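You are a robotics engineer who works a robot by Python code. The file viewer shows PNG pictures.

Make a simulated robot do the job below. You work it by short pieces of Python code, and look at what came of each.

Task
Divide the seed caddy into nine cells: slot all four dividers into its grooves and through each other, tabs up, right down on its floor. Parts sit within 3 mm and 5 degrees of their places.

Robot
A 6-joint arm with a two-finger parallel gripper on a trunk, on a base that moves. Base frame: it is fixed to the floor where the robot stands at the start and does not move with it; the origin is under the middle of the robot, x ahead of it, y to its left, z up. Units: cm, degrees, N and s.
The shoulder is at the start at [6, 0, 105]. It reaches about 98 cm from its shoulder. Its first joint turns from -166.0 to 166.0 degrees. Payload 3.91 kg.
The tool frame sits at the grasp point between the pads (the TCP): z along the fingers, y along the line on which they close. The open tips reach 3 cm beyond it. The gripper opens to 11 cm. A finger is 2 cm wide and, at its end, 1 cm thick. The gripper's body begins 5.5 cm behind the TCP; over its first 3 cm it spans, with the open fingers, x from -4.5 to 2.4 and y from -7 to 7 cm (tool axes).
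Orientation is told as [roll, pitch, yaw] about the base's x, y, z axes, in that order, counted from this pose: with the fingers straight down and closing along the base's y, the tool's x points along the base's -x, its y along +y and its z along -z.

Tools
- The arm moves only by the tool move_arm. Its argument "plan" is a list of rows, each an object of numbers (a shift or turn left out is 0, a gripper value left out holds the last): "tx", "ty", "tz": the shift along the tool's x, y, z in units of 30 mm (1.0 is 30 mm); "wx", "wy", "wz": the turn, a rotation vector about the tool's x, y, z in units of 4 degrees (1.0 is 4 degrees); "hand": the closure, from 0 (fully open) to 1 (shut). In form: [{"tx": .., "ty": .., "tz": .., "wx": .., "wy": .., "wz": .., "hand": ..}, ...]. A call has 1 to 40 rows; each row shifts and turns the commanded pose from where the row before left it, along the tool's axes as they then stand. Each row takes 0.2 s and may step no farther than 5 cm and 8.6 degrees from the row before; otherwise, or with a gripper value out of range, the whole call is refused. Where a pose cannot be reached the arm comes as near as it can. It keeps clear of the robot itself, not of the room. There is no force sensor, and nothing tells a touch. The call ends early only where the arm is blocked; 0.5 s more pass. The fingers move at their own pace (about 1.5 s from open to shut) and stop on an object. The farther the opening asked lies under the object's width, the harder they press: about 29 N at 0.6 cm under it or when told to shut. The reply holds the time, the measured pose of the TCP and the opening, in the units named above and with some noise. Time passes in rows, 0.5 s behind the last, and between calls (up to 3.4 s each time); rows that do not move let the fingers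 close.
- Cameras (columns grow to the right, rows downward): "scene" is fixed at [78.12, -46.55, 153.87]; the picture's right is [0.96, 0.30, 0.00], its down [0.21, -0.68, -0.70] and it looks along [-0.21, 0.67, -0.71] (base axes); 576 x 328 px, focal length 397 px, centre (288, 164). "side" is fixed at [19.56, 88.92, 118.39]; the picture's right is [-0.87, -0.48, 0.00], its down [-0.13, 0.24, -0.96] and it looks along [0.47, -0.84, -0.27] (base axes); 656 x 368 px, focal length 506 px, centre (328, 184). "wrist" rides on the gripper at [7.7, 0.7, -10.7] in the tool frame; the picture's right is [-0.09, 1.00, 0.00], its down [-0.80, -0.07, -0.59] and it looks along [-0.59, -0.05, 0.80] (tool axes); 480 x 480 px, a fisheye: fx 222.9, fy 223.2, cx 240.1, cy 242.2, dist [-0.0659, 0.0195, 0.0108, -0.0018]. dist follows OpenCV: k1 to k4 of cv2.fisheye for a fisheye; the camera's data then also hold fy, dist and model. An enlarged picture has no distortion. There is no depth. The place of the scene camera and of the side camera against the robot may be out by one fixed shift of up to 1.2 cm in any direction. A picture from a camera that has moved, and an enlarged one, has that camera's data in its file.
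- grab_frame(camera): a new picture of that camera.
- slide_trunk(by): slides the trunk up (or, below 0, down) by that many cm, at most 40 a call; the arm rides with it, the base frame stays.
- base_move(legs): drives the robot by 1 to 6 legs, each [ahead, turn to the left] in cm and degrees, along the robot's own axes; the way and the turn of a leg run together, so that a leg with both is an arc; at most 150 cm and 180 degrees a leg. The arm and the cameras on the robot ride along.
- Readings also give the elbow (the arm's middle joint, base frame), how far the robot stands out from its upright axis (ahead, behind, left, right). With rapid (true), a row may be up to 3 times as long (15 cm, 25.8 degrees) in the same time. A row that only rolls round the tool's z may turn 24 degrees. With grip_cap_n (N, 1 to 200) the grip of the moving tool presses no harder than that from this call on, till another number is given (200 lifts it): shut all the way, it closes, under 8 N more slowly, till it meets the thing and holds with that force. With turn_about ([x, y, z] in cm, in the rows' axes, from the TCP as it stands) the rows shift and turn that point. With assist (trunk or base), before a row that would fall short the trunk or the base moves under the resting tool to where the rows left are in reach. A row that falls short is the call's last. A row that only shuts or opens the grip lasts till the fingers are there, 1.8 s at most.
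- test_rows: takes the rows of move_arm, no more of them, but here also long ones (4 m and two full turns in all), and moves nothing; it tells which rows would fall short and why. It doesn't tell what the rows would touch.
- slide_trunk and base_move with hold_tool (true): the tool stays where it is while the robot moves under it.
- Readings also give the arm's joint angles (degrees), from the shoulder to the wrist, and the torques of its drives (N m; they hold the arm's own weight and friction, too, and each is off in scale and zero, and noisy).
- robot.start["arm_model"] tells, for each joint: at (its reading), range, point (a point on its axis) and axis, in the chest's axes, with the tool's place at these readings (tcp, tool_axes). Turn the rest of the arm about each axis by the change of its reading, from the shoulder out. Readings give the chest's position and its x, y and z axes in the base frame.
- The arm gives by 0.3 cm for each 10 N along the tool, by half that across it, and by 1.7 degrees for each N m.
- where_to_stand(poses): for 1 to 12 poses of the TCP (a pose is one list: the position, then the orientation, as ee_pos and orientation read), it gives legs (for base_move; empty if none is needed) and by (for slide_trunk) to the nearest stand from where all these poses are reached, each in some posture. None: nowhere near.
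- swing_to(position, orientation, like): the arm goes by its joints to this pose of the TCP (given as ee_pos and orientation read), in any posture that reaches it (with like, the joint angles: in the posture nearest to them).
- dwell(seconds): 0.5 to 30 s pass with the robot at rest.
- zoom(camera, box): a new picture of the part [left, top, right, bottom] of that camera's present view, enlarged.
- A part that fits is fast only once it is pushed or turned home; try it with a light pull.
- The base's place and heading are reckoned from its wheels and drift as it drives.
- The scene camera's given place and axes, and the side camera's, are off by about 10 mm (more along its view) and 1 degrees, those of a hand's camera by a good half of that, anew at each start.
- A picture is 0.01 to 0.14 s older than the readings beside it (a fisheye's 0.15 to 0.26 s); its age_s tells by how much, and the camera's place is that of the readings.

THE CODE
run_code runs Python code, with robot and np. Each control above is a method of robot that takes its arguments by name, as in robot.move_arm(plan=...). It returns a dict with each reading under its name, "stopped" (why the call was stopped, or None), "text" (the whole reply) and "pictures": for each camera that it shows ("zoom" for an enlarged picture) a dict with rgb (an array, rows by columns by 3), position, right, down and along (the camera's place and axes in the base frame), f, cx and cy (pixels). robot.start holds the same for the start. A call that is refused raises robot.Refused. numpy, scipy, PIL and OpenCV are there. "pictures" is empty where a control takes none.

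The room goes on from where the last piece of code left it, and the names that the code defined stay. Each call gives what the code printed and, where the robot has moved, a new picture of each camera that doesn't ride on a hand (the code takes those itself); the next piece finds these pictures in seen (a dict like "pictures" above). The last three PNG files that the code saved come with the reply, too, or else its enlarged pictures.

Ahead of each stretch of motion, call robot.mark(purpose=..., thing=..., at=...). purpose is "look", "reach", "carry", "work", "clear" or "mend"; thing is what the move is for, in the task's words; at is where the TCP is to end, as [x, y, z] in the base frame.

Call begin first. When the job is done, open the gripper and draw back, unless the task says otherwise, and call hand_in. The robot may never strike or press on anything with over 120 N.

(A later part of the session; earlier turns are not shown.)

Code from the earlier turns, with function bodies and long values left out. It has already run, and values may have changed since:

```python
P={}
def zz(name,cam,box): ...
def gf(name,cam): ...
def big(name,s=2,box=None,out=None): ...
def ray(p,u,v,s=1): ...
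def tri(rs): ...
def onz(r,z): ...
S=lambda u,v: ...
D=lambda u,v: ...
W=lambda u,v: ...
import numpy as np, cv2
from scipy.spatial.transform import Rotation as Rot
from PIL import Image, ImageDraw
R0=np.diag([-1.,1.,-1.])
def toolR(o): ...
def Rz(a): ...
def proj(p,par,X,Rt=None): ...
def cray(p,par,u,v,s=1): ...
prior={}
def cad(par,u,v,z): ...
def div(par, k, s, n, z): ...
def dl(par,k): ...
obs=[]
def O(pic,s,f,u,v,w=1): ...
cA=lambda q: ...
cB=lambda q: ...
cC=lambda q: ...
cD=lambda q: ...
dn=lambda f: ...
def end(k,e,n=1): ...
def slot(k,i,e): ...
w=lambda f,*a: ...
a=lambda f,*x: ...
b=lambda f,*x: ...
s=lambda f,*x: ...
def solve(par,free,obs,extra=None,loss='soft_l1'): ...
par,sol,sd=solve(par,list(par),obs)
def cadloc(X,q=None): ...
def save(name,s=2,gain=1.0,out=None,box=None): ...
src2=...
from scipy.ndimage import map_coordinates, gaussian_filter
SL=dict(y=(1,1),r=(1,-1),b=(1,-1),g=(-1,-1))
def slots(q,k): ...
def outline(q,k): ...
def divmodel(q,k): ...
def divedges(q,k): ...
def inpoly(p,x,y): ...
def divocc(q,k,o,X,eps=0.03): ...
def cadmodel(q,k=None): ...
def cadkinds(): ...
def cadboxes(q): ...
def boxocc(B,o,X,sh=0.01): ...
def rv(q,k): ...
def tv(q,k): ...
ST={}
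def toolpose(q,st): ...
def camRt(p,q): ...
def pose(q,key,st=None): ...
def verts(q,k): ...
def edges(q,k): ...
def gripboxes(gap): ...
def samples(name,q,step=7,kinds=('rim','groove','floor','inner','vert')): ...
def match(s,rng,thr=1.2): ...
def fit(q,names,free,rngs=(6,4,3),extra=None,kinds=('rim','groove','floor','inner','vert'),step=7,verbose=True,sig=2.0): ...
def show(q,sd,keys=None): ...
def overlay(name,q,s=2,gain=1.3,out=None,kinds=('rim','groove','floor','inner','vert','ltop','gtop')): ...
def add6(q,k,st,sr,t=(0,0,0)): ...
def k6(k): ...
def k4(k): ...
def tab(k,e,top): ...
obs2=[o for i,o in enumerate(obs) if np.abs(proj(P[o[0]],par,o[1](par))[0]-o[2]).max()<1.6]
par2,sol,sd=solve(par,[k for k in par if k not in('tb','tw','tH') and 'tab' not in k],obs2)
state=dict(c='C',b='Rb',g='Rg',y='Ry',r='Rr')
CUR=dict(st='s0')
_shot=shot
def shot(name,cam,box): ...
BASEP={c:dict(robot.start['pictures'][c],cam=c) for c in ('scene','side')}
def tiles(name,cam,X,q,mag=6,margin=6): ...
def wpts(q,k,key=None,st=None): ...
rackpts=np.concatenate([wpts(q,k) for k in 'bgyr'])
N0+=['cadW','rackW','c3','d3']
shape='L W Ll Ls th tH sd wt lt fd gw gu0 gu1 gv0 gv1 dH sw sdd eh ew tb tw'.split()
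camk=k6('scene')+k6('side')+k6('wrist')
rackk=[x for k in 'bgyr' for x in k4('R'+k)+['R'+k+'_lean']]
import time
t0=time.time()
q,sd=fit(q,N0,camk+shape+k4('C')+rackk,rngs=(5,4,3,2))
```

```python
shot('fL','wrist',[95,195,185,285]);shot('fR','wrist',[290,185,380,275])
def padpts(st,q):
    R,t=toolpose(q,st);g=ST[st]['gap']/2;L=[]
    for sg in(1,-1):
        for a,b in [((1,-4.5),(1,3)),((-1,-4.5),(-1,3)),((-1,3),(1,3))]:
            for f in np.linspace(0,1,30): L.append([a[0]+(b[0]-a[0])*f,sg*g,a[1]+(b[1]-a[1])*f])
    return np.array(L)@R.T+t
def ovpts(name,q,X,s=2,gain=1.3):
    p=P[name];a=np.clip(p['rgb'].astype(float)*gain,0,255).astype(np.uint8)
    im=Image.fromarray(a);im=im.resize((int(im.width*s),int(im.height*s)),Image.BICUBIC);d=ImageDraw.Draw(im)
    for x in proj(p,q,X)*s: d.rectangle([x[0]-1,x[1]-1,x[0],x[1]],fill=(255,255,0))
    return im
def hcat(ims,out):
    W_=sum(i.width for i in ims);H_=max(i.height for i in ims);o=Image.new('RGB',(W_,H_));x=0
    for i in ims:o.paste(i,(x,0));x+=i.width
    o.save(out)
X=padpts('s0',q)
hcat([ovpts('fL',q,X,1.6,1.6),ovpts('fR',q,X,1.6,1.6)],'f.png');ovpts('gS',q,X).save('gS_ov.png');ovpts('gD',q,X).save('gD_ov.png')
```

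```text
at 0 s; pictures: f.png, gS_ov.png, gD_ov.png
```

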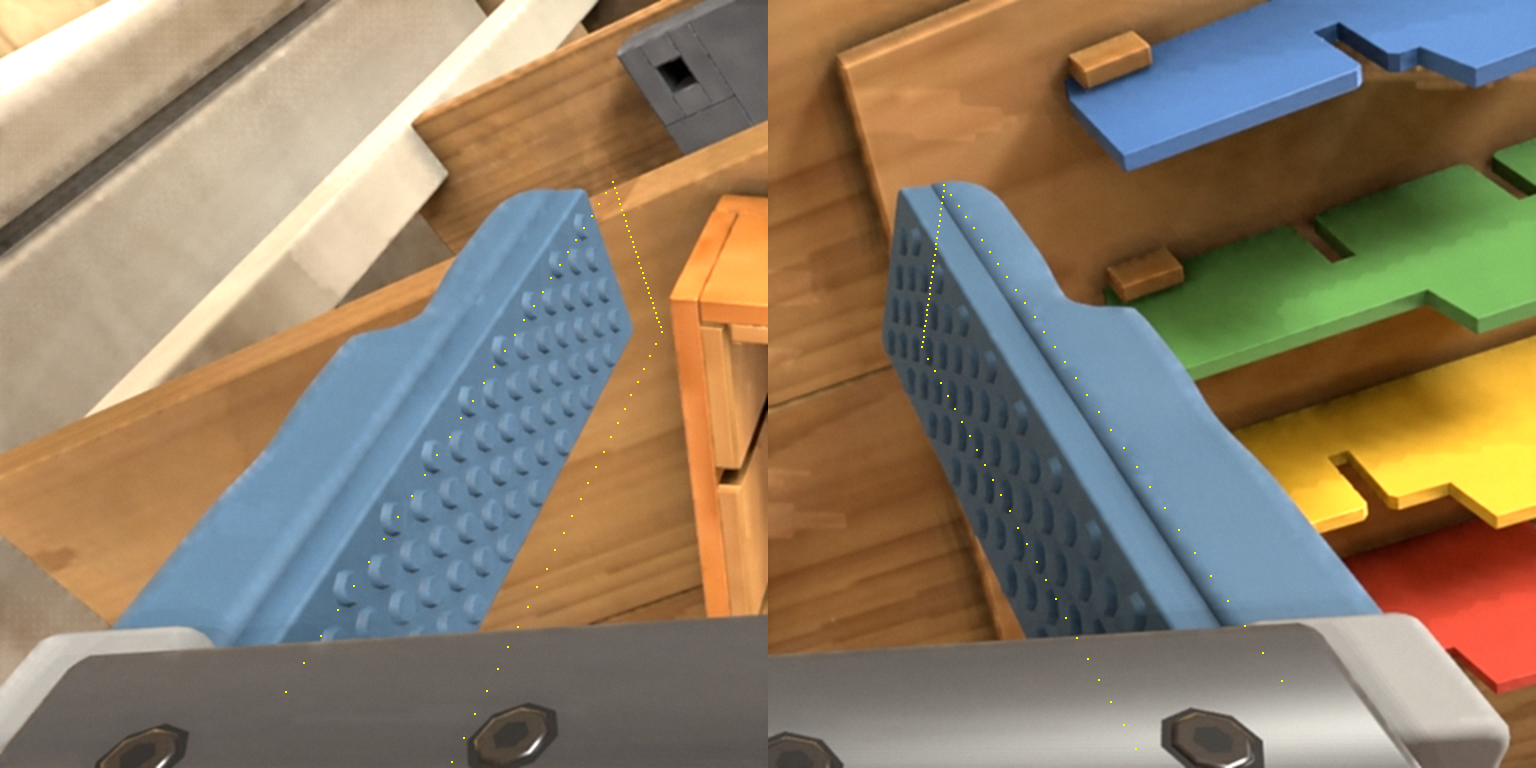

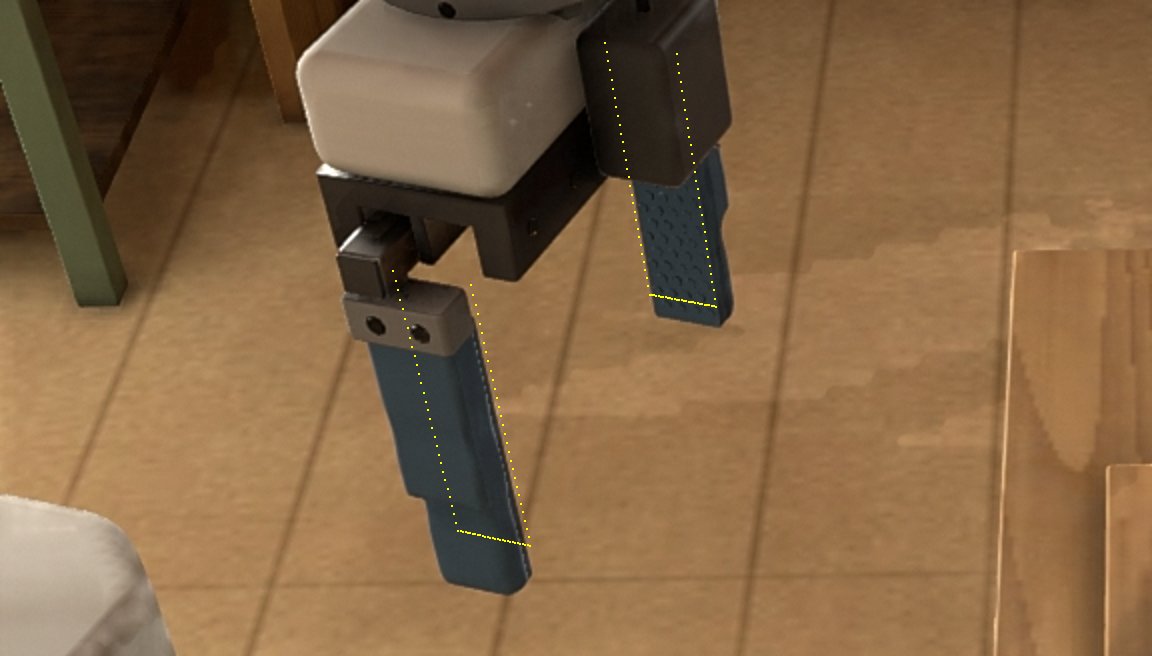

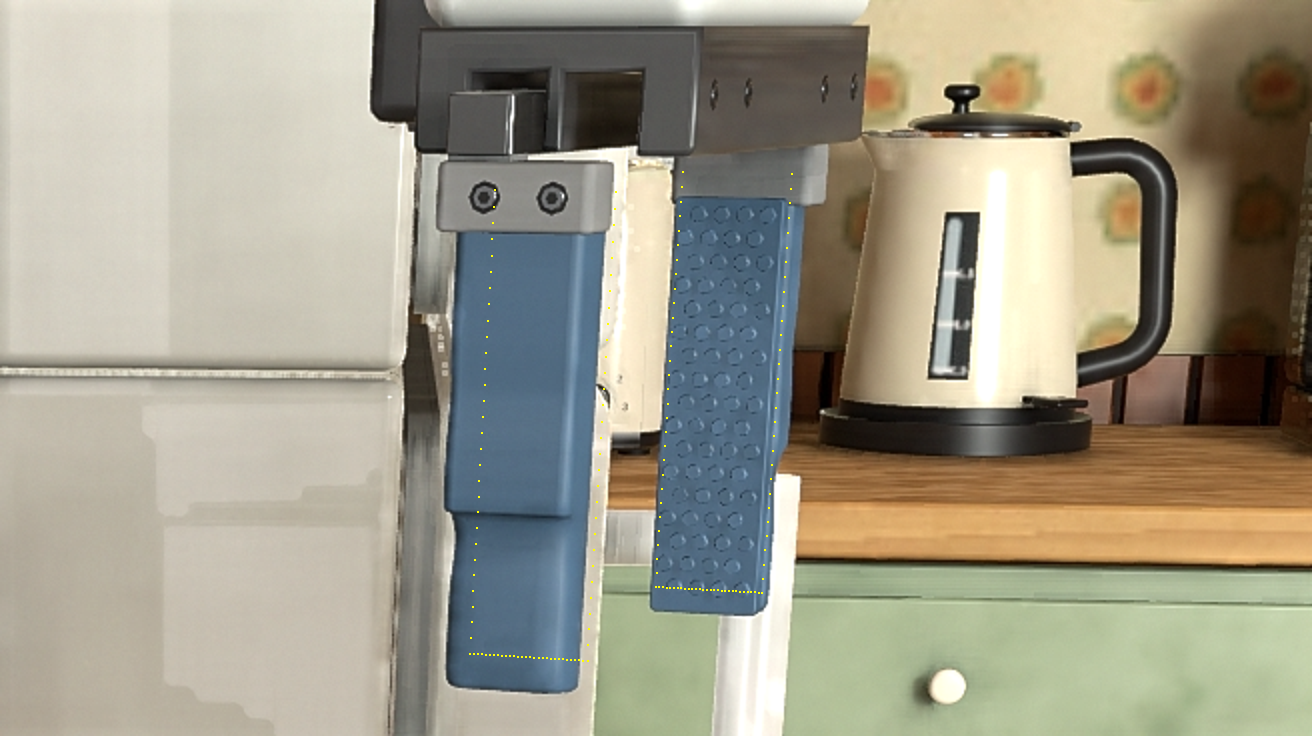

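```python
q.update(pe=0.06,px=1.0,pz=3.0);prior.update(pe=(0.06,0.05),px=(1,0.05),pz=(3,0.05))
PT=[]  # point/line observations of the pads
def padX(q,st,sx,sy,z=None):
    R,t=toolpose(q,st);return R@np.array([sx*q['px'],sy*(ST[st]['gap']/2+q['pe']),q['pz'] if z is None else z])+t
def addpt(pic,s,sx,sy,u,v,w=0.5,line=False): PT.append((pic,sx,sy,np.array([u,v])/s,w,line))
addpt('fL',1.6,1,-1,584,189);addpt('fL',1.6,-1,-1,635,329);addpt('fR',1.6,1,1,133,188);addpt('fR',1.6,-1,1,115,342)
addpt('fL',1.6,1,-1,275,640,.5,True);addpt('fL',1.6,-1,-1,481,628,.5,True);addpt('fR',1.6,1,1,398,627,.5,True);addpt('fR',1.6,-1,1,260,637,.5,True)
addpt('gD',2,-1,-1,650,610);addpt('gD',2,1,-1,758,614);addpt('gD',2,1,1,578,690);addpt('gD',2,-1,-1,676,200,.5,True);addpt('gD',2,1,-1,784,202,.5,True);addpt('gD',2,1,1,605,240,.5,True)
addpt('gS',2,1,1,654,316);addpt('gS',2,-1,1,721,326);addpt('gS',2,-1,-1,531,576)
def ptres(q):
    r=[]
    for pic,sx,sy,uv,w,line in PT:
        p=P[pic];x=proj(p,q,np.array([padX(q,p['st'],sx,sy),padX(q,p['st'],sx,sy,-2)]))
        if line:
            d=x[1]-x[0];d/=np.linalg.norm(d);r.append(w*((uv-x[0])[0]*d[1]-(uv-x[0])[1]*d[0]))
        else: r+=list(w*(x[0]-uv))
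    return np.array(r)
add6(q,'s0',0.04,0.08)
q,sd=fit(q,N0,camk+shape+k4('C')+rackk+['pe','px','pz']+k6('s0'),rngs=(3,3,2,2),extra=ptres,verbose=False)
show(q,sd);print(ptres(q)*2)
# table edge, wall, chest
bs=BASEP['scene'];zt=q['C_t2']-q['cH']-0.2
for nm,uv in dict(e1=(254,65),e2=(243,327),w1=(404,63),w2=(520,327)).items(): print(nm,onz(cray(bs,q,*uv),zt))
def tabc(q,k): s=slots(q,k);return (s[0]+s[1])/2
G={}
for k in 'ybrg':
    R,t=pose(q,'R'+k);G[k]=t+R@np.array([tabc(q,k),0,2.0]);print(k,G[k])
poses=[[*G[k],0,0,-71] for k in 'ybrg']+[[*(G[k]+[0,0,12]),0,0,-71] for k in 'br']+[[68.5,-3.7,86,0,0,-10],[72.5,-1.7,86,0,0,80],[72.5,-1.7,98,0,0,80]]
print(robot.where_to_stand(poses=[[float(x) for x in p] for p in poses])['text'])
```

```text
scene_t0=-1.413(0.221) scene_t1=0.549(0.132) scene_t2=1.161(0.442) scene_r0=-0.934(0.054) scene_r1=0.191(0.122) scene_r2=0.062(0.123) side_t0=0.151(0.265) side_t1=0.063(0.112) side_t2=0.068(0.488) side_r0=-0.272(0.021) side_r1=0.177(0.159) side_r2=0.276(0.053) wrist_t0=0.553(0.040) wrist_t1=0.263(0.046) wrist_t2=-0.525(0.103) wrist_r0=0.306(0.097) wrist_r1=-0.098(0.130) wrist_r2=-0.067(0.117) L=24.956(0.147) W=18.950(0.111) Ll=23.047(0.136) Ls=16.990(0.104) th=0.553(0.005) tH=1.991(0.014) sd=2.859(0.032) wt=0.793(0.007) lt=0.876(0.010) fd=5.637(0.035) gw=0.702(0.014) gu0=-5.210(0.032) gu1=2.409(0.017) gv0=-3.604(0.025) gv1=1.809(0.019) dH=5.582(0.034) sw=0.688(0.015) sdd=2.747(0.038) eh=1.309(0.127) ew=0.297(0.029) tb=3.452(0.041) tw=2.758(0.035) C_t0=70.047(0.174) C_t1=-0.041(0.107) C_t2=85.209(0.157) C_yaw=-10.087(0.166) Rb_t0=49.484(0.101) Rb_t1=34.669(0.172) Rb_t2=84.677(0.161) Rb_yaw=108.778(0.168) Rb_lean=0.181(0.080) Rg_t0=57.070(0.131) Rg_t1=37.234(0.191) Rg_t2=84.688(0.161) Rg_yaw=108.803(0.168) Rg_lean=0.082(0.073) Ry_t0=64.651(0.167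) Ry_t1=39.816(0.212) Ry_t2=84.700(0.161) Ry_yaw=108.828(0.166) Ry_lean=0.094(0.088) Rr_t0=72.243(0.207) Rr_t1=42.385(0.234) Rr_t2=84.710(0.161) Rr_yaw=108.828(0.167) Rr_lean=0.084(0.105) pe=0.086(0.033) px=0.981(0.014) pz=3.007(0.050) s0_t0=0.002(0.040) s0_t1=0.000(0.040) s0_t2=0.001(0.040) s0_r0=0.004(0.072) s0_r1=0.020(0.075) s0_r2=0.008(0.079)
[ 0.45 -1.13 -0.53  0.47 -0.42  0.15 -0.12  0.69 -1.57  1.45 -1.61  1.34  0.52 -0.38 -1.09  0.58  0.45 -1.42  0.67  0.47  0.44  0.57  0.23  0.02  1.26  0.78
 -0.17]
e1 [31.24 62.45 78.09]
e2 [ 60.23 -21.24  78.09]
w1 [79.93 78.81 78.09]
w2 [109.66  -6.05  78.09]
y [64.2  41.14 86.7 ]
b [49.2  35.52 86.68]
r [71.79 43.71 86.71]
g [56.78 38.08 86.69]
legs: [[0.0, 26.6], [16.77, 0.0], [0.0, -26.6]]
by: 0.0
at 0 s; pictures: scene, side
```

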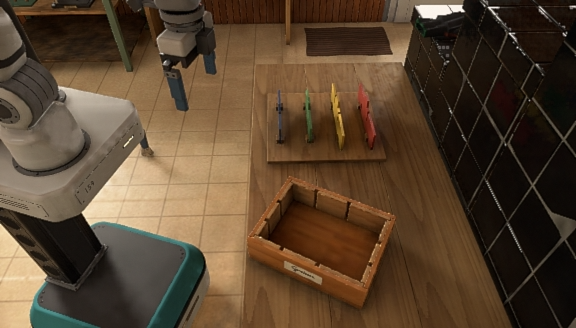

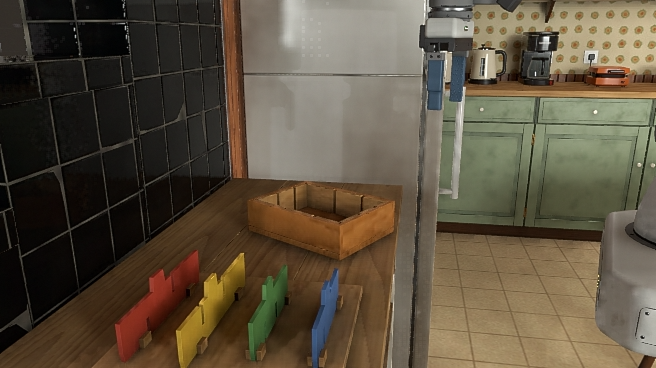

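```python
src3=r'''
from scipy.spatial.transform import Slerp
LAST={}
def note(r,st=None):
    LAST.update(r=r,t=np.array(r['ee_pos']),R=toolR(r['orientation']),o=r['orientation'],gap=r['finger_gap'])
    if st:
        ST[st]=dict(R=LAST['R'],t=LAST['t'],gap=LAST['gap']);CUR['st']=st;add6(q,st,0.04,0.08)
    print(r['stopped'],'t',r['t'],'pos',r['ee_pos'],'ori',r['orientation'],'gap',r['finger_gap'],'\n j',r['joint angles'],'tq',r['joint torques'],'chest',r['chest position'])
def rows_from(poses,R,t,hands=None):
    rows=[]
    for i,(R2,t2) in enumerate(poses):
        d=R.T@(t2-t)/3;w=np.degrees(Rot.from_matrix(R.T@R2).as_rotvec())/4
        row=dict(tx=float(d[0]),ty=float(d[1]),tz=float(d[2]),wx=float(w[0]),wy=float(w[1]),wz=float(w[2]))
        if hands is not None and hands[i] is not None: row['hand']=float(hands[i])
        rows.append(row);R,t=R2,t2
    return rows
def path(R0_,pts,R1,dyaw=None,blend=4,rot=(0,1),vmax=4.2,wmax=8.0,acc=1.4,vend=None):
    # smooth path along a polyline with rounded corners; the turn runs over the share rot of the way
    pts=[np.array(p,float) for p in pts];D=[pts[0]]
    for i in range(1,len(pts)-1):
        a,b,c=pts[i-1:i+2];la,lc=np.linalg.norm(b-a),np.linalg.norm(c-b);bl=blend[i-1] if np.ndim(blend) else blend
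        ra,rc=min(bl,la*(0.95 if i==1 else .5)),min(bl,lc*(0.95 if i==len(pts)-2 else .5))
        p0,p2=b+(a-b)/la*ra,b+(c-b)/lc*rc
        D+=[(1-f)**2*p0+2*f*(1-f)*b+f*f*p2 for f in np.linspace(0,1,20)]
    D=np.array(D+[pts[-1]]);s=np.r_[0,np.cumsum(np.linalg.norm(np.diff(D,axis=0),axis=1)+1e-9)]
    u=np.linspace(0,1,800);X=np.stack([np.interp(u*s[-1],s,D[:,i]) for i in range(3)],1)
    if dyaw is None:
        M=R1@R0_.T;dyaw=np.degrees(np.arctan2(M[1,0],M[0,0]))
    rest=Rot.from_matrix((Rz(dyaw)@R0_).T@R1).as_rotvec()
    g=np.clip((u-rot[0])/(rot[1]-rot[0]),0,1);g=gaussian_filter(g,15,mode='nearest');g=(g-g[0])/(g[-1]-g[0])
    ang=np.hypot(dyaw,np.degrees(np.linalg.norm(rest)))
    ds=np.maximum(np.linalg.norm(np.diff(X,axis=0),axis=1)/vmax,np.diff(g)*ang/wmax)+1e-9
    S_=np.r_[0,np.cumsum(ds)];a=acc/4.2
    Sm=(S_[1:]+S_[:-1])/2;v=np.minimum(1,np.minimum(np.sqrt(2*a*Sm),np.sqrt(2*a*(S_[-1]-Sm))))
    T=np.r_[0,np.cumsum(ds/v)];n=int(np.ceil(T[-1]));out=[]
    for tt in np.linspace(0,T[-1],n+1)[1:]:
        uu=np.interp(tt,T,u);gg=np.interp(uu,u,g)
        out.append((Rz(dyaw*gg)@R0_@Rot.from_rotvec(rest*gg).as_matrix(),np.array([np.interp(uu,u,X[:,i]) for i in range(3)])))
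    return out
def ori(R): return Rot.from_matrix(R@R0.T).as_euler('xyz',degrees=True)
'''
open('lib3.py','w').write(src3);exec(src3)
pw=P['w0']
def fray(p,q,u,v):
    x=cv2.fisheye.undistortPoints(np.array([[[u,v]]],float),np.array([[p['f'],0,p['cx']],[0,p['fy'],p['cy']],[0,0,1]]),p['dist'])[0,0]
    R,t=camRt(p,q);d=R@np.r_[x,1];return t,d/np.linalg.norm(d)
nrm=np.array([.946,.324,0])
for uv in [(250,132),(200,155),(335,105),(220,92)]:
    X=onz(fray(pw,q,*uv),0);print(uv,X,X@nrm)
robot.mark(purpose='reach',thing='yellow divider',at=[64.2,41.1,86.7])
r=robot.base_move(legs=[[12,19]]);note(r,'s1');print(r['text'])
```

```text
(250, 132) [50.63 12.68  0.  ] 52.00275896227888
(200, 155) [ 61.09 -16.15   0.  ] 52.56282528638595
(335, 105) [33.66 61.82  0.  ] 51.873592919196035
(220, 92) [25.9  -1.05  0.  ] 24.160165897464644
None t 2.1 pos [49.45, 21.87, 110.96] ori [0.0, 0.0, 19.1] gap 10.99 
 j [-11.9, -1.9, 0.0, 119.3, 0.0, 62.6, 11.9] tq [0.1, -12.68, -0.36, -8.39, 0.14, 0.16, 0.09] chest [12.05, 0.95, 104.94]
t: 2.1
ee_pos: [49.45, 21.87, 110.96]
orientation: [0.0, 0.0, 19.1]
finger_gap: 10.99
joint angles: [-11.9, -1.9, 0.0, 119.3, 0.0, 62.6, 11.9]
joint torques: [0.1, -12.68, -0.36, -8.39, 0.14, 0.16, 0.09]
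elbow: [20.04, 3.92, 145.09]
trunk travel left (down, up): [-47.5, 13.5]
robot x, y, heading: [11.94, 0.67, 19.2]
stands out: [47.1, 26.0, 26.3, 26.3]
chest position: [12.05, 0.95, 104.94]
chest axes: [[0.9455, 0.3256, 0.0], [-0.3256, 0.9455, 0.0], [0.0, 0.0, 1.0]]
at 2 s; pictures: scene, side
```

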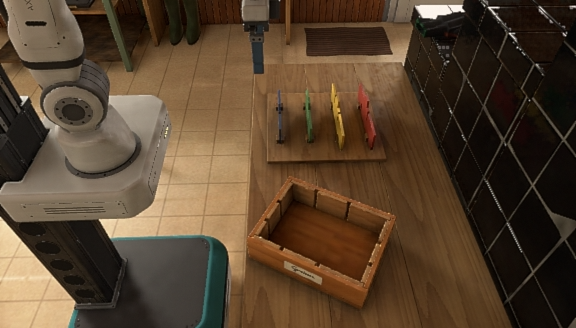

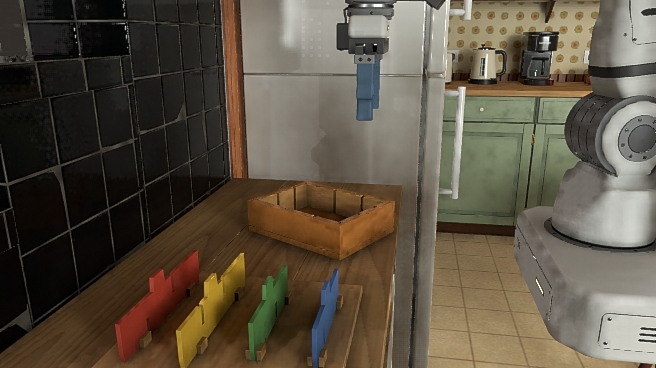

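```python
def wfull(name):
    z=dict(robot.grab_frame(camera='wrist')['pictures']['wrist'],cam='wrist',st=CUR['st'],objs=dict(state));P[name]=z;return z
z=wfull('w1');print({a:b for a,b in z.items() if a!='rgb'})
print(LAST['R'].T@(z['position']-LAST['t']), LAST['R'].T@np.stack([z['right'],z['down'],z['along']],1))
N1=tiles('b_r','wrist',rackpts,q,mag=4)+tiles('b_c','wrist',wpts(q,'c'),q,mag=4);print(N1,[P[n]['f'] for n in N1])
shot('gS1','scene',[215,20,311,80]);shot('gD1','side',[320,50,430,125])
X=padpts('s1',q);hcat([ovpts('gS1',q,X,1.6),ovpts('gD1',q,X,1.6)],'g.png')
overlay('w1',q);overlay(N1[0],q)
```

```text
{'position': array([ 41.75,  19.91, 121.61]), 'right': array([-0.24,  0.97, -0.  ]), 'down': array([0.78, 0.19, 0.59]), 'along': array([ 0.58,  0.14, -0.8 ]), 'f': 222.9, 'cx': 240.1, 'cy': 242.2, 'fy': 223.2, 'dist': array([-0.07,  0.02,  0.01, -0.  ]), 'model': 'fisheye', 'age_s': 0.233, 'cam': 'wrist', 'st': 's1', 'objs': {'c': 'C', 'b': 'Rb', 'g': 'Rg', 'y': 'Ry', 'r': 'Rr'}}
[  7.92   0.67 -10.65] [[-0.09 -0.8  -0.59]
 [ 1.   -0.07 -0.05]
 [ 0.   -0.59  0.8 ]]
['b_r00', 'b_c00', 'b_c01'] [738.5, 510.1, 588.5]
at 2 s; pictures: g.png, w1_ov.png, b_r00_ov.png
```

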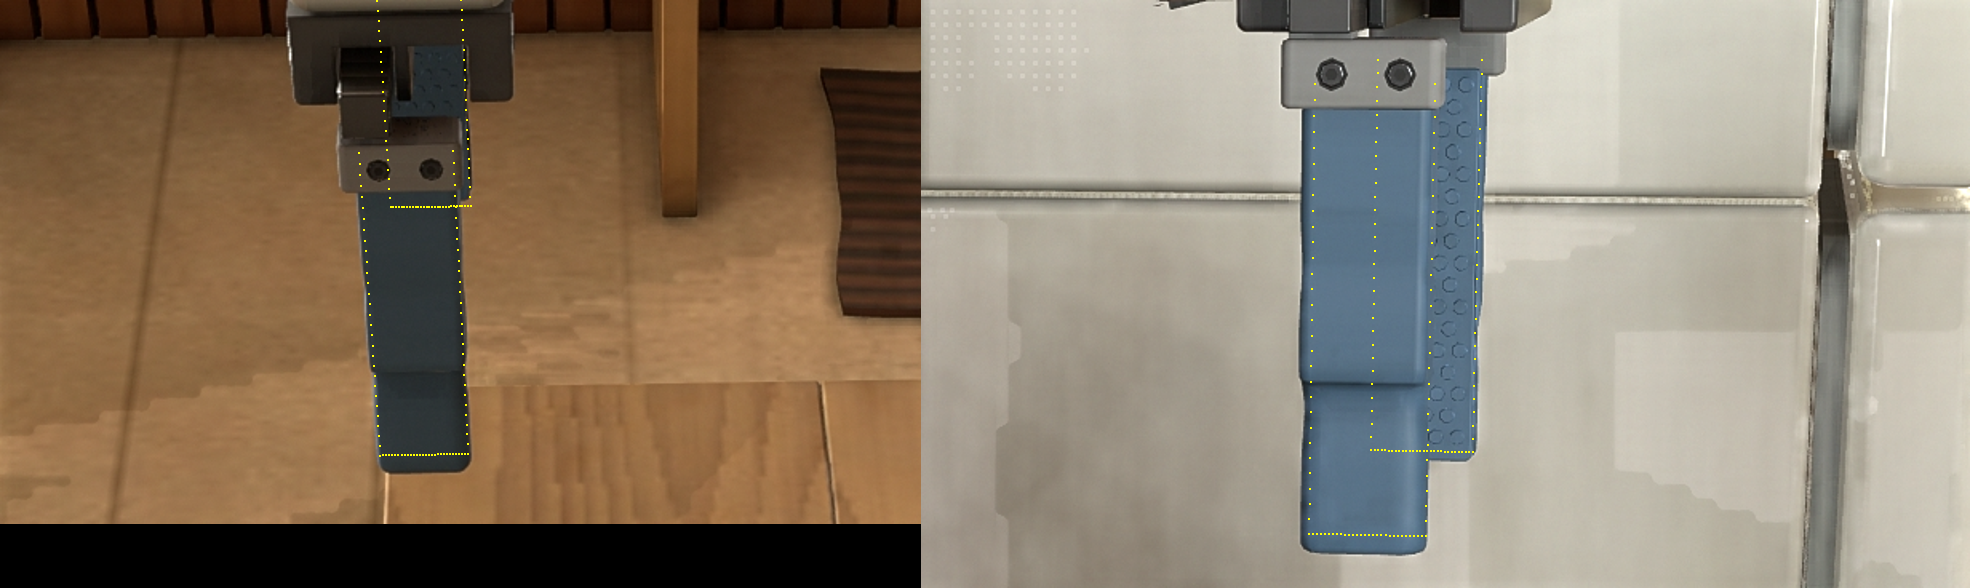

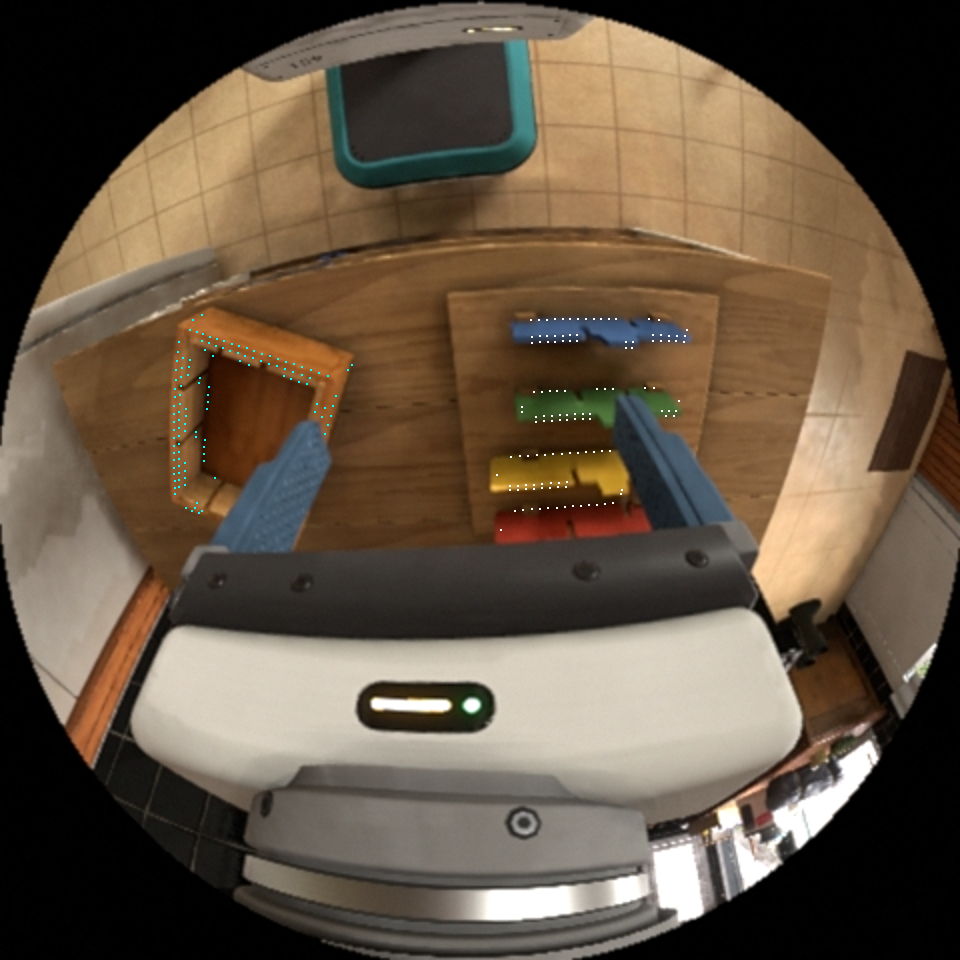

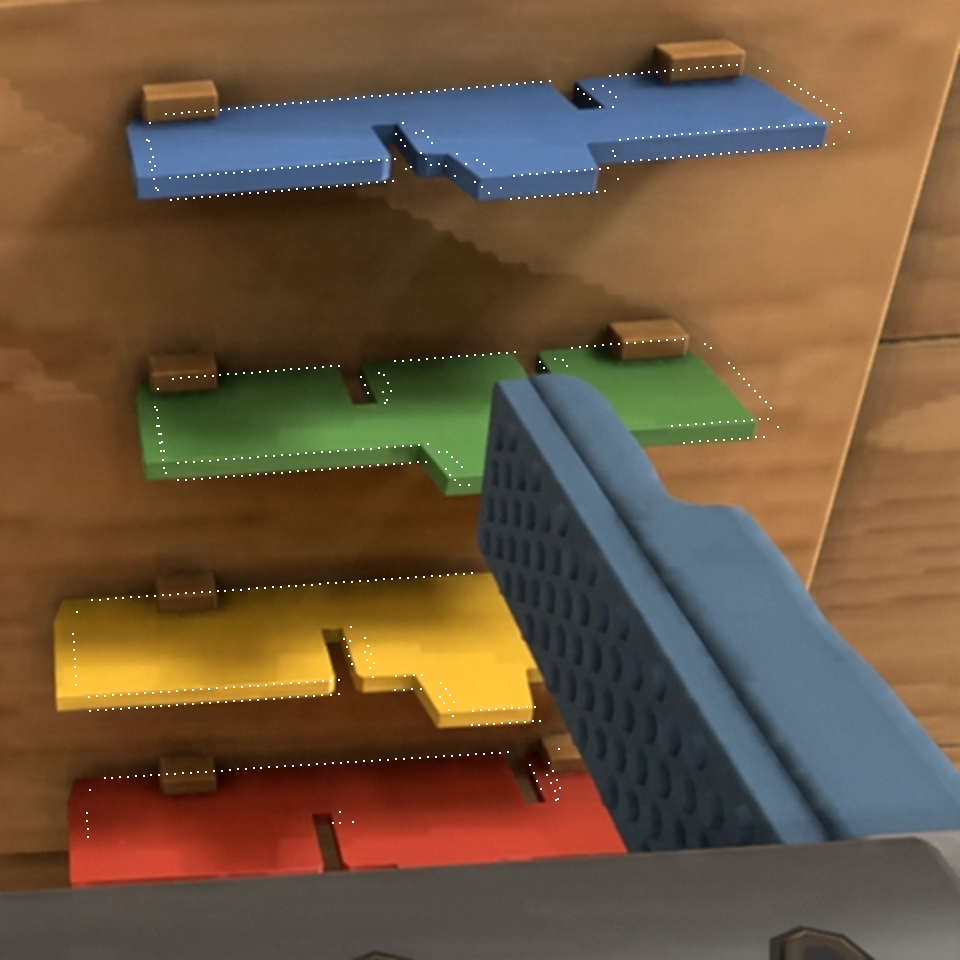

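```python
np.set_printoptions(precision=3,suppress=True,linewidth=170)
add6(q,'s1',(1,1,0.04),(0.08,0.08,1));q['s1_t1']=0.5;q['s1_t0']=-0.17
q,sd=fit(q,N1,k6('s1'),rngs=(8,6,4,3));show(q,sd)
# move the world by the inverse of the drift
Rd=Rz(q['s1_r2']);t0_=ST['s1']['t'];td=np.array([q['s1_t0'],q['s1_t1'],0])
inv=lambda X:Rd.T@(X-t0_-td)+t0_
for key in ['C','Rb','Rg','Ry','Rr']:
    X=inv(tv(q,key))
    for i in range(3): q[key+'_t%d'%i]=X[i]
    q[key+'_yaw']-=q['s1_r2']
for c in ('scene','side'):
    R,t=camRt(BASEP[c],q);R,t=Rd.T@R,inv(t);Rn=BASEP[c]['_R']
    dt=Rn.T@(t-BASEP[c]['position']);dr=np.degrees(Rot.from_matrix(Rn.T@R).as_rotvec())
    for i in range(3): q[c+'_t%d'%i]=dt[i];q[c+'_r%d'%i]=dr[i]
d0=inv(ST['s0']['t'])-ST['s0']['t'];yw=-q['s1_r2']
add6(q,'s0',(1,1,0.04),(0.08,0.08,1));q['s0_t0'],q['s0_t1'],q['s0_r2']=d0[0],d0[1],yw
add6(q,'s1',0.06,0.08)
addpt('gD1',1.6,1,1,1427-921,540,.4,True);addpt('gD1',1.6,1,1,1431-921,120,.4,True);addpt('gS1',1.6,-1,-1,470,440,.3,True)
q,sd=fit(q,N0+N1,camk+shape+k4('C')+rackk+['pe','px','pz']+k6('s0')+k6('s1'),rngs=(3,3,2,2),extra=ptres,verbose=False)
show(q,sd);print(ptres(q)*2)
for n in('w0','w1'): print(np.round(np.stack([P[n]['right'],P[n]['down'],P[n]['along']]),4).tolist())
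```

```text
b_r00/b n145 0.24; b_r00/g n111 0.18; b_r00/y n97 0.14; b_r00/r n43 0.16; b_c00/c n211 0.26; b_c01/c n196 0.27
s1_t0=-0.060(0.025) s1_t1=0.534(0.037) s1_t2=-0.011(0.023) s1_r0=-0.037(0.048) s1_r1=0.001(0.052) s1_r2=0.442(0.024)
scene_t0=-1.984(0.234) scene_t1=0.933(0.166) scene_t2=0.736(0.489) scene_r0=-0.949(0.051) scene_r1=0.479(0.118) scene_r2=0.372(0.122) side_t0=-0.239(0.215) side_t1=-0.084(0.098) side_t2=0.529(0.429) side_r0=-0.279(0.021) side_r1=0.579(0.156) side_r2=0.386(0.053) wrist_t0=0.550(0.035) wrist_t1=0.252(0.042) wrist_t2=-0.497(0.102) wrist_r0=0.270(0.076) wrist_r1=-0.094(0.113) wrist_r2=-0.076(0.113) L=24.971(0.146) W=18.959(0.110) Ll=23.061(0.136) Ls=16.996(0.102) th=0.553(0.005) tH=1.993(0.014) sd=2.858(0.032) wt=0.793(0.007) lt=0.876(0.009) fd=5.644(0.035) gw=0.700(0.014) gu0=-5.214(0.032) gu1=2.409(0.017) gv0=-3.606(0.025) gv1=1.809(0.018) dH=5.586(0.034) sw=0.688(0.014) sdd=2.752(0.038) eh=1.305(0.132) ew=0.299(0.029) tb=3.452(0.040) tw=2.760(0.034) C_t0=70.007(0.159) C_t1=-0.700(0.157) C_t2=85.188(0.155) C_yaw=-10.519(0.164) Rb_t0=49.690(0.075) Rb_t1=34.166(0.103) Rb_t2=84.650(0.158) Rb_yaw=108.360(0.165) Rb_lean=0.194(0.078) Rg_t0=57.300(0.091) Rg_t1=36.680(0.116) Rg_t2=84.661(0.158) Rg_yaw=108.377(0.165) Rg_lean=0.094(0.072) Ry_t0=64.904(0.122) Ry_t1=39.211(0.134) Ry_t2=84.677(0.158) Ry_yaw=108.410(0.163) Ry_lean=0.109(0.087) Rr_t0=72.518(0.160) Rr_t1=41.730(0.155) Rr_t2=84.687(0.159) Rr_yaw=108.403(0.164) Rr_lean=0.089(0.105) pe=0.077(0.033) px=0.983(0.014) pz=3.007(0.050) s0_t0=-0.008(0.091) s0_t1=-0.460(0.120) s0_t2=0.005(0.035) s0_r0=0.022(0.063) s0_r1=0.050(0.063) s0_r2=-0.414(0.086) s1_t0=0.003(0.060) s1_t1=0.004(0.060) s1_t2=-0.007(0.040) s1_r0=-0.010(0.062) s1_r1=-0.033(0.065) s1_r2=0.023(0.079)
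[ 0.396 -1.517 -0.475  0.384 -0.292 -0.144 -0.077  0.713 -1.408  1.326 -1.745  1.433  0.708 -0.418 -0.839  0.526  0.934 -1.657  0.798  0.657  0.844  0.064  0.262 -0.444
  1.312  0.506 -0.278 -2.898 -0.513  0.795]
[[0.0862, 0.9962, 0.0007], [0.801, -0.0697, 0.5946], [0.5924, -0.0508, -0.804]]
[[-0.2405, 0.9706, -0.0005], [0.7803, 0.1937, 0.5946], [0.5774, 0.1426, -0.8039]]
at 2 s; pictures: none, as the robot has not moved
```

```python
def grasp(q,k):
    R,t=pose(q,'R'+k);return toolR([0,0,q['R'+k+'_yaw']-180]),t+R@np.array([tabc(q,k),0,2.0])
def go(poses,hands=None,test=True,st=None,start=None,**kw):
    R,t=start or CMD['p'];rows=rows_from(poses,R,t,hands)
    if test:
        tx=robot.test_rows(plan=rows)['text']
        print(len(rows),'rows;',tx[:400])
    r=robot.move_arm(plan=rows,**kw);CMD['p']=poses[-1];note(r,st)
    print(' cmd',poses[-1][1],ori(poses[-1][0]));return r
CMD=dict(p=(toolR([0,0,19.05]),np.array([49.36,21.84,110.92])))
Rg_,tg_=grasp(q,'y');pre=tg_+[0,0,4.5]
ps=path(CMD['p'][0],[CMD['p'][1],pre+[0,0,6],pre],Rg_,blend=6,rot=(0,0.9))
rows=rows_from(ps,*CMD['p'],[0.727]*len(ps))
r=robot.test_rows(plan=rows);print(len(rows),{k:v for k,v in r.items() if k!='pictures'})
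```

```text
15 {'stopped': None, 'text': 'every row is in reach', 'every row is in reach': ''}
at 2 s; pictures: scene, side
```

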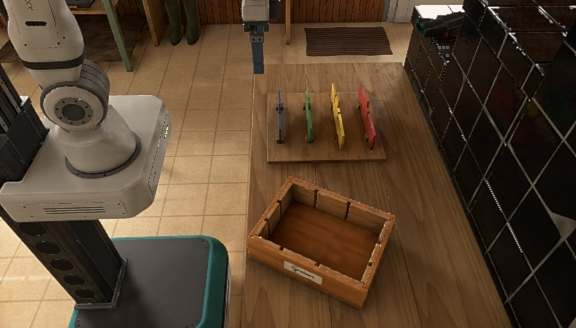

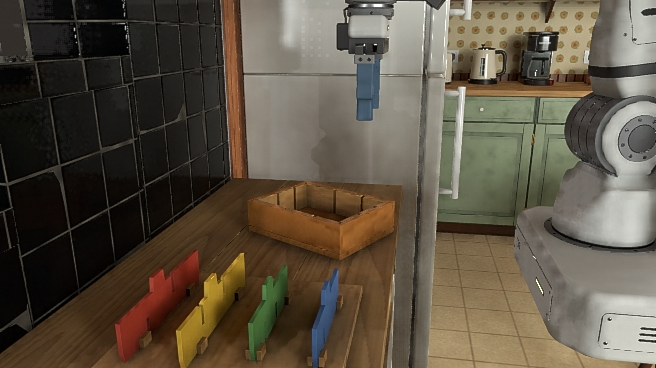

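```python
robot.mark(purpose='reach',thing='yellow divider',at=[float(x) for x in tg_])
r=go(ps,[0.727]*len(ps),test=False,st='s2')
z=wfull('w2')
print(z['position'],LAST['R'].T@(z['position']-LAST['t']), LAST['R'].T@np.stack([z['right'],z['down'],z['along']],1))
overlay('w2',q)
```

```text
None t 5.5 pos [64.5, 40.74, 91.02] ori [0.1, -0.1, -71.4] gap 3.05 
 j [-20.1, 41.6, 0.0, 88.2, -0.3, 50.1, 110.6] tq [-0.8, -30.62, -0.17, -7.68, 0.11, 0.08, 0.13] chest [12.08, 0.96, 104.95]
 cmd [64.464 40.543 91.177] [  0.     0.   -71.59]
[ 62.54  48.45 101.68] [  7.914   0.62  -10.673] [[-0.086 -0.8   -0.594]
 [ 0.996 -0.069 -0.052]
 [ 0.001 -0.596  0.803]]
at 6 s; pictures: scene, side, w2_ov.png
```

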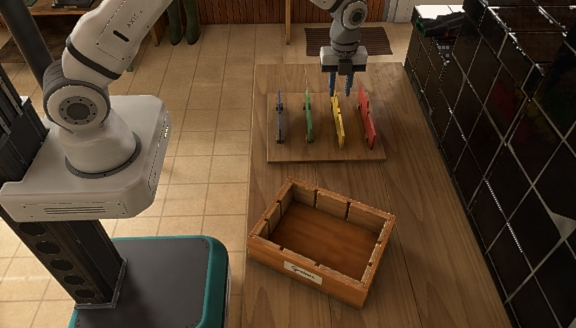

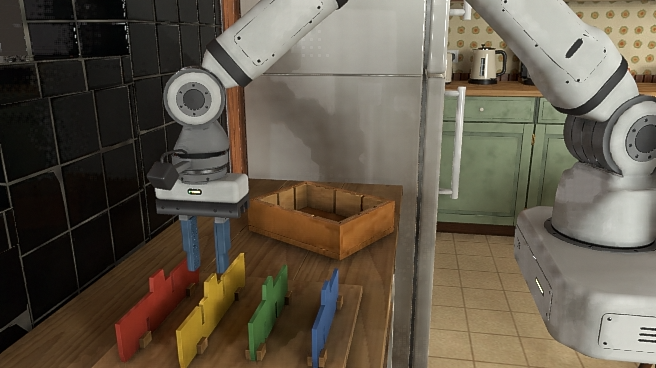

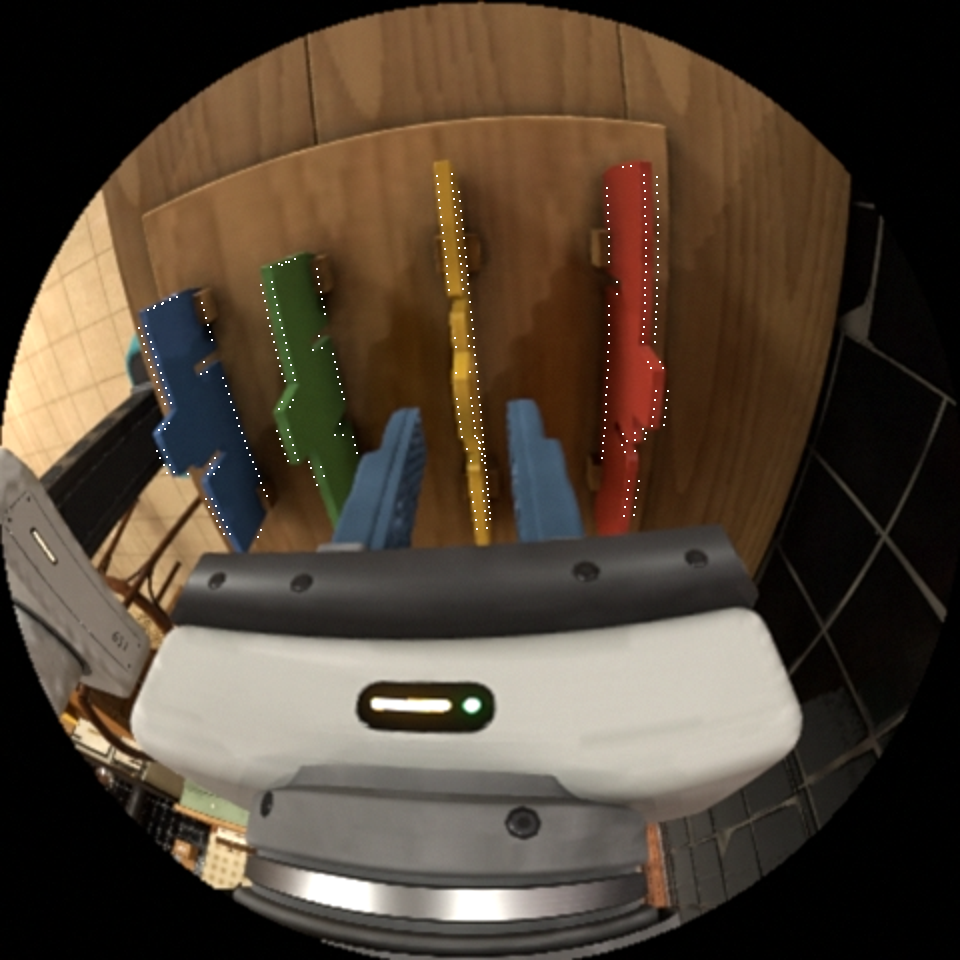

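```python
MNT_t=np.array([7.9,0.65,-10.68])
MNT_R=np.mean([ST[P[n]['st']]['R'].T@np.stack([P[n]['right'],P[n]['down'],P[n]['along']],1) for n in('w0','w1','w2')],0)
U,_,Vt=np.linalg.svd(MNT_R);MNT_R=U@Vt
def toolfromcam(z):
    R=np.stack([z['right'],z['down'],z['along']],1);U,_,Vt=np.linalg.svd(R);R=U@Vt@MNT_R.T
    return R,z['position']-R@MNT_t
for n in('w0','w1','w2'):
    R,t=toolfromcam(P[n]);print(t,ori(R),ST[P[n]['st']]['t'])
N2=tiles('c_r','wrist',rackpts,q,mag=3.5)
shot('f2','wrist',[175,170,295,290])
X=np.concatenate([padpts('s2',q),wpts(q,'y')])
shot('gS2','scene',[300,60,396,115]);shot('gD2','side',[150,215,280,290])
print(N2,[P[n]['f'] for n in N2])
add6(q,'s2',0.1,0.15)
q1,sd=fit(q,N2+['f2'],k6('s2'),rngs=(10,6,4,3));show(q1,sd)
q=q1
q,sd=fit(q,N0+N1+N2+['f2'],camk+shape+k4('C')+rackk+['pe','px','pz']+k6('s0')+k6('s1')+k6('s2'),rngs=(3,3,2,2),extra=ptres,verbose=False)
show(q,sd);print(ptres(q)*2)
X=np.concatenate([padpts('s2',q)])
hcat([ovpts('gS2',q,X,1.6),ovpts('gD2',q,X,1.6)],'g.png');ovpts('f2',q,X,2.4,1.5).save('f2_p.png');overlay('f2',q,2.4)
```

```text
[ 42.301   7.724 110.9  ] [ 0.093 -0.005  0.05 ] [ 42.22   7.69 110.83]
[ 49.434  21.861 110.93 ] [ 0.025 -0.006 18.914] [ 49.45  21.87 110.96]
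[64.474 40.728 91.025] [  0.081  -0.19  -71.364] [64.5  40.74 91.02]
['c_r00', 'c_r01', 'c_r10', 'c_r11'] [243.4, 510.1, 444.4, 685.1]
c_r00/b n56 0.18; c_r00/g n46 0.27; c_r01/b n186 0.30; c_r01/g n120 0.25; c_r10/y n118 0.35; c_r10/r n136 0.33; c_r11/y n157 0.52; c_r11/r n124 0.51; f2/g n10 0.28; f2/y n193 0.57
s2_t0=0.178(0.008) s2_t1=-0.149(0.013) s2_t2=0.305(0.010) s2_r0=-0.049(0.077) s2_r1=0.146(0.049) s2_r2=-0.061(0.028)
scene_t0=-1.900(0.211) scene_t1=1.099(0.128) scene_t2=0.376(0.285) scene_r0=-0.915(0.051) scene_r1=0.415(0.105) scene_r2=0.281(0.107) side_t0=-0.104(0.184) side_t1=0.005(0.076) side_t2=0.100(0.226) side_r0=-0.284(0.020) side_r1=0.490(0.137) side_r2=0.331(0.048) wrist_t0=0.540(0.033) wrist_t1=0.274(0.040) wrist_t2=-0.580(0.074) wrist_r0=0.310(0.069) wrist_r1=-0.045(0.100) wrist_r2=-0.140(0.106) L=25.089(0.079) W=19.059(0.060) Ll=23.169(0.074) Ls=17.083(0.058) th=0.562(0.003) tH=2.009(0.010) sd=2.876(0.027) wt=0.797(0.005) lt=0.880(0.009) fd=5.672(0.021) gw=0.704(0.014) gu0=-5.246(0.019) gu1=2.414(0.012) gv0=-3.626(0.016) gv1=1.817(0.015) dH=5.630(0.020) sw=0.695(0.012) sdd=2.766(0.033) eh=1.344(0.116) ew=0.307(0.027) tb=3.456(0.031) tw=2.774(0.023) C_t0=70.086(0.105) C_t1=-0.772(0.113) C_t2=85.034(0.094) C_yaw=-10.408(0.144) Rb_t0=49.597(0.060) Rb_t1=34.237(0.065) Rb_t2=84.497(0.095) Rb_yaw=108.466(0.145) Rb_lean=0.137(0.072) Rg_t0=57.241(0.062) Rg_t1=36.781(0.066) Rg_t2=84.509(0.095) Rg_yaw=108.472(0.145) Rg_lean=0.034(0.066) Ry_t0=64.875(0.072) Ry_t1=39.340(0.073) Ry_t2=84.521(0.096) Ry_yaw=108.501(0.143) Ry_lean=-0.068(0.068) Rr_t0=72.523(0.089) Rr_t1=41.890(0.085) Rr_t2=84.531(0.096) Rr_yaw=108.499(0.144) Rr_lean=-0.012(0.087) pe=0.102(0.024) px=0.988(0.013) pz=3.008(0.050) s0_t0=-0.074(0.086) s0_t1=-0.552(0.101) s0_t2=-0.016(0.034) s0_r0=0.024(0.060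) s0_r1=0.046(0.061) s0_r2=-0.375(0.076) s1_t0=-0.047(0.054) s1_t1=0.010(0.055) s1_t2=-0.023(0.039) s1_r0=-0.002(0.061) s1_r1=-0.017(0.063) s1_r2=0.054(0.069) s2_t0=0.142(0.071) s2_t1=-0.014(0.077) s2_t2=0.174(0.066) s2_r0=-0.046(0.096) s2_r1=0.095(0.080) s2_r2=-0.006(0.075)
[ 0.622 -1.998 -0.405  0.026 -0.472  0.184 -0.373  1.052 -0.994  1.592 -1.529  1.843  0.71  -0.423 -0.852  0.557  0.658 -1.75   0.918  0.767  0.685  0.344 -0.085 -0.154
  0.994  0.562 -0.818 -3.269 -0.835  1.066]
at 6 s; pictures: g.png, f2_p.png, f2_ov.png
```

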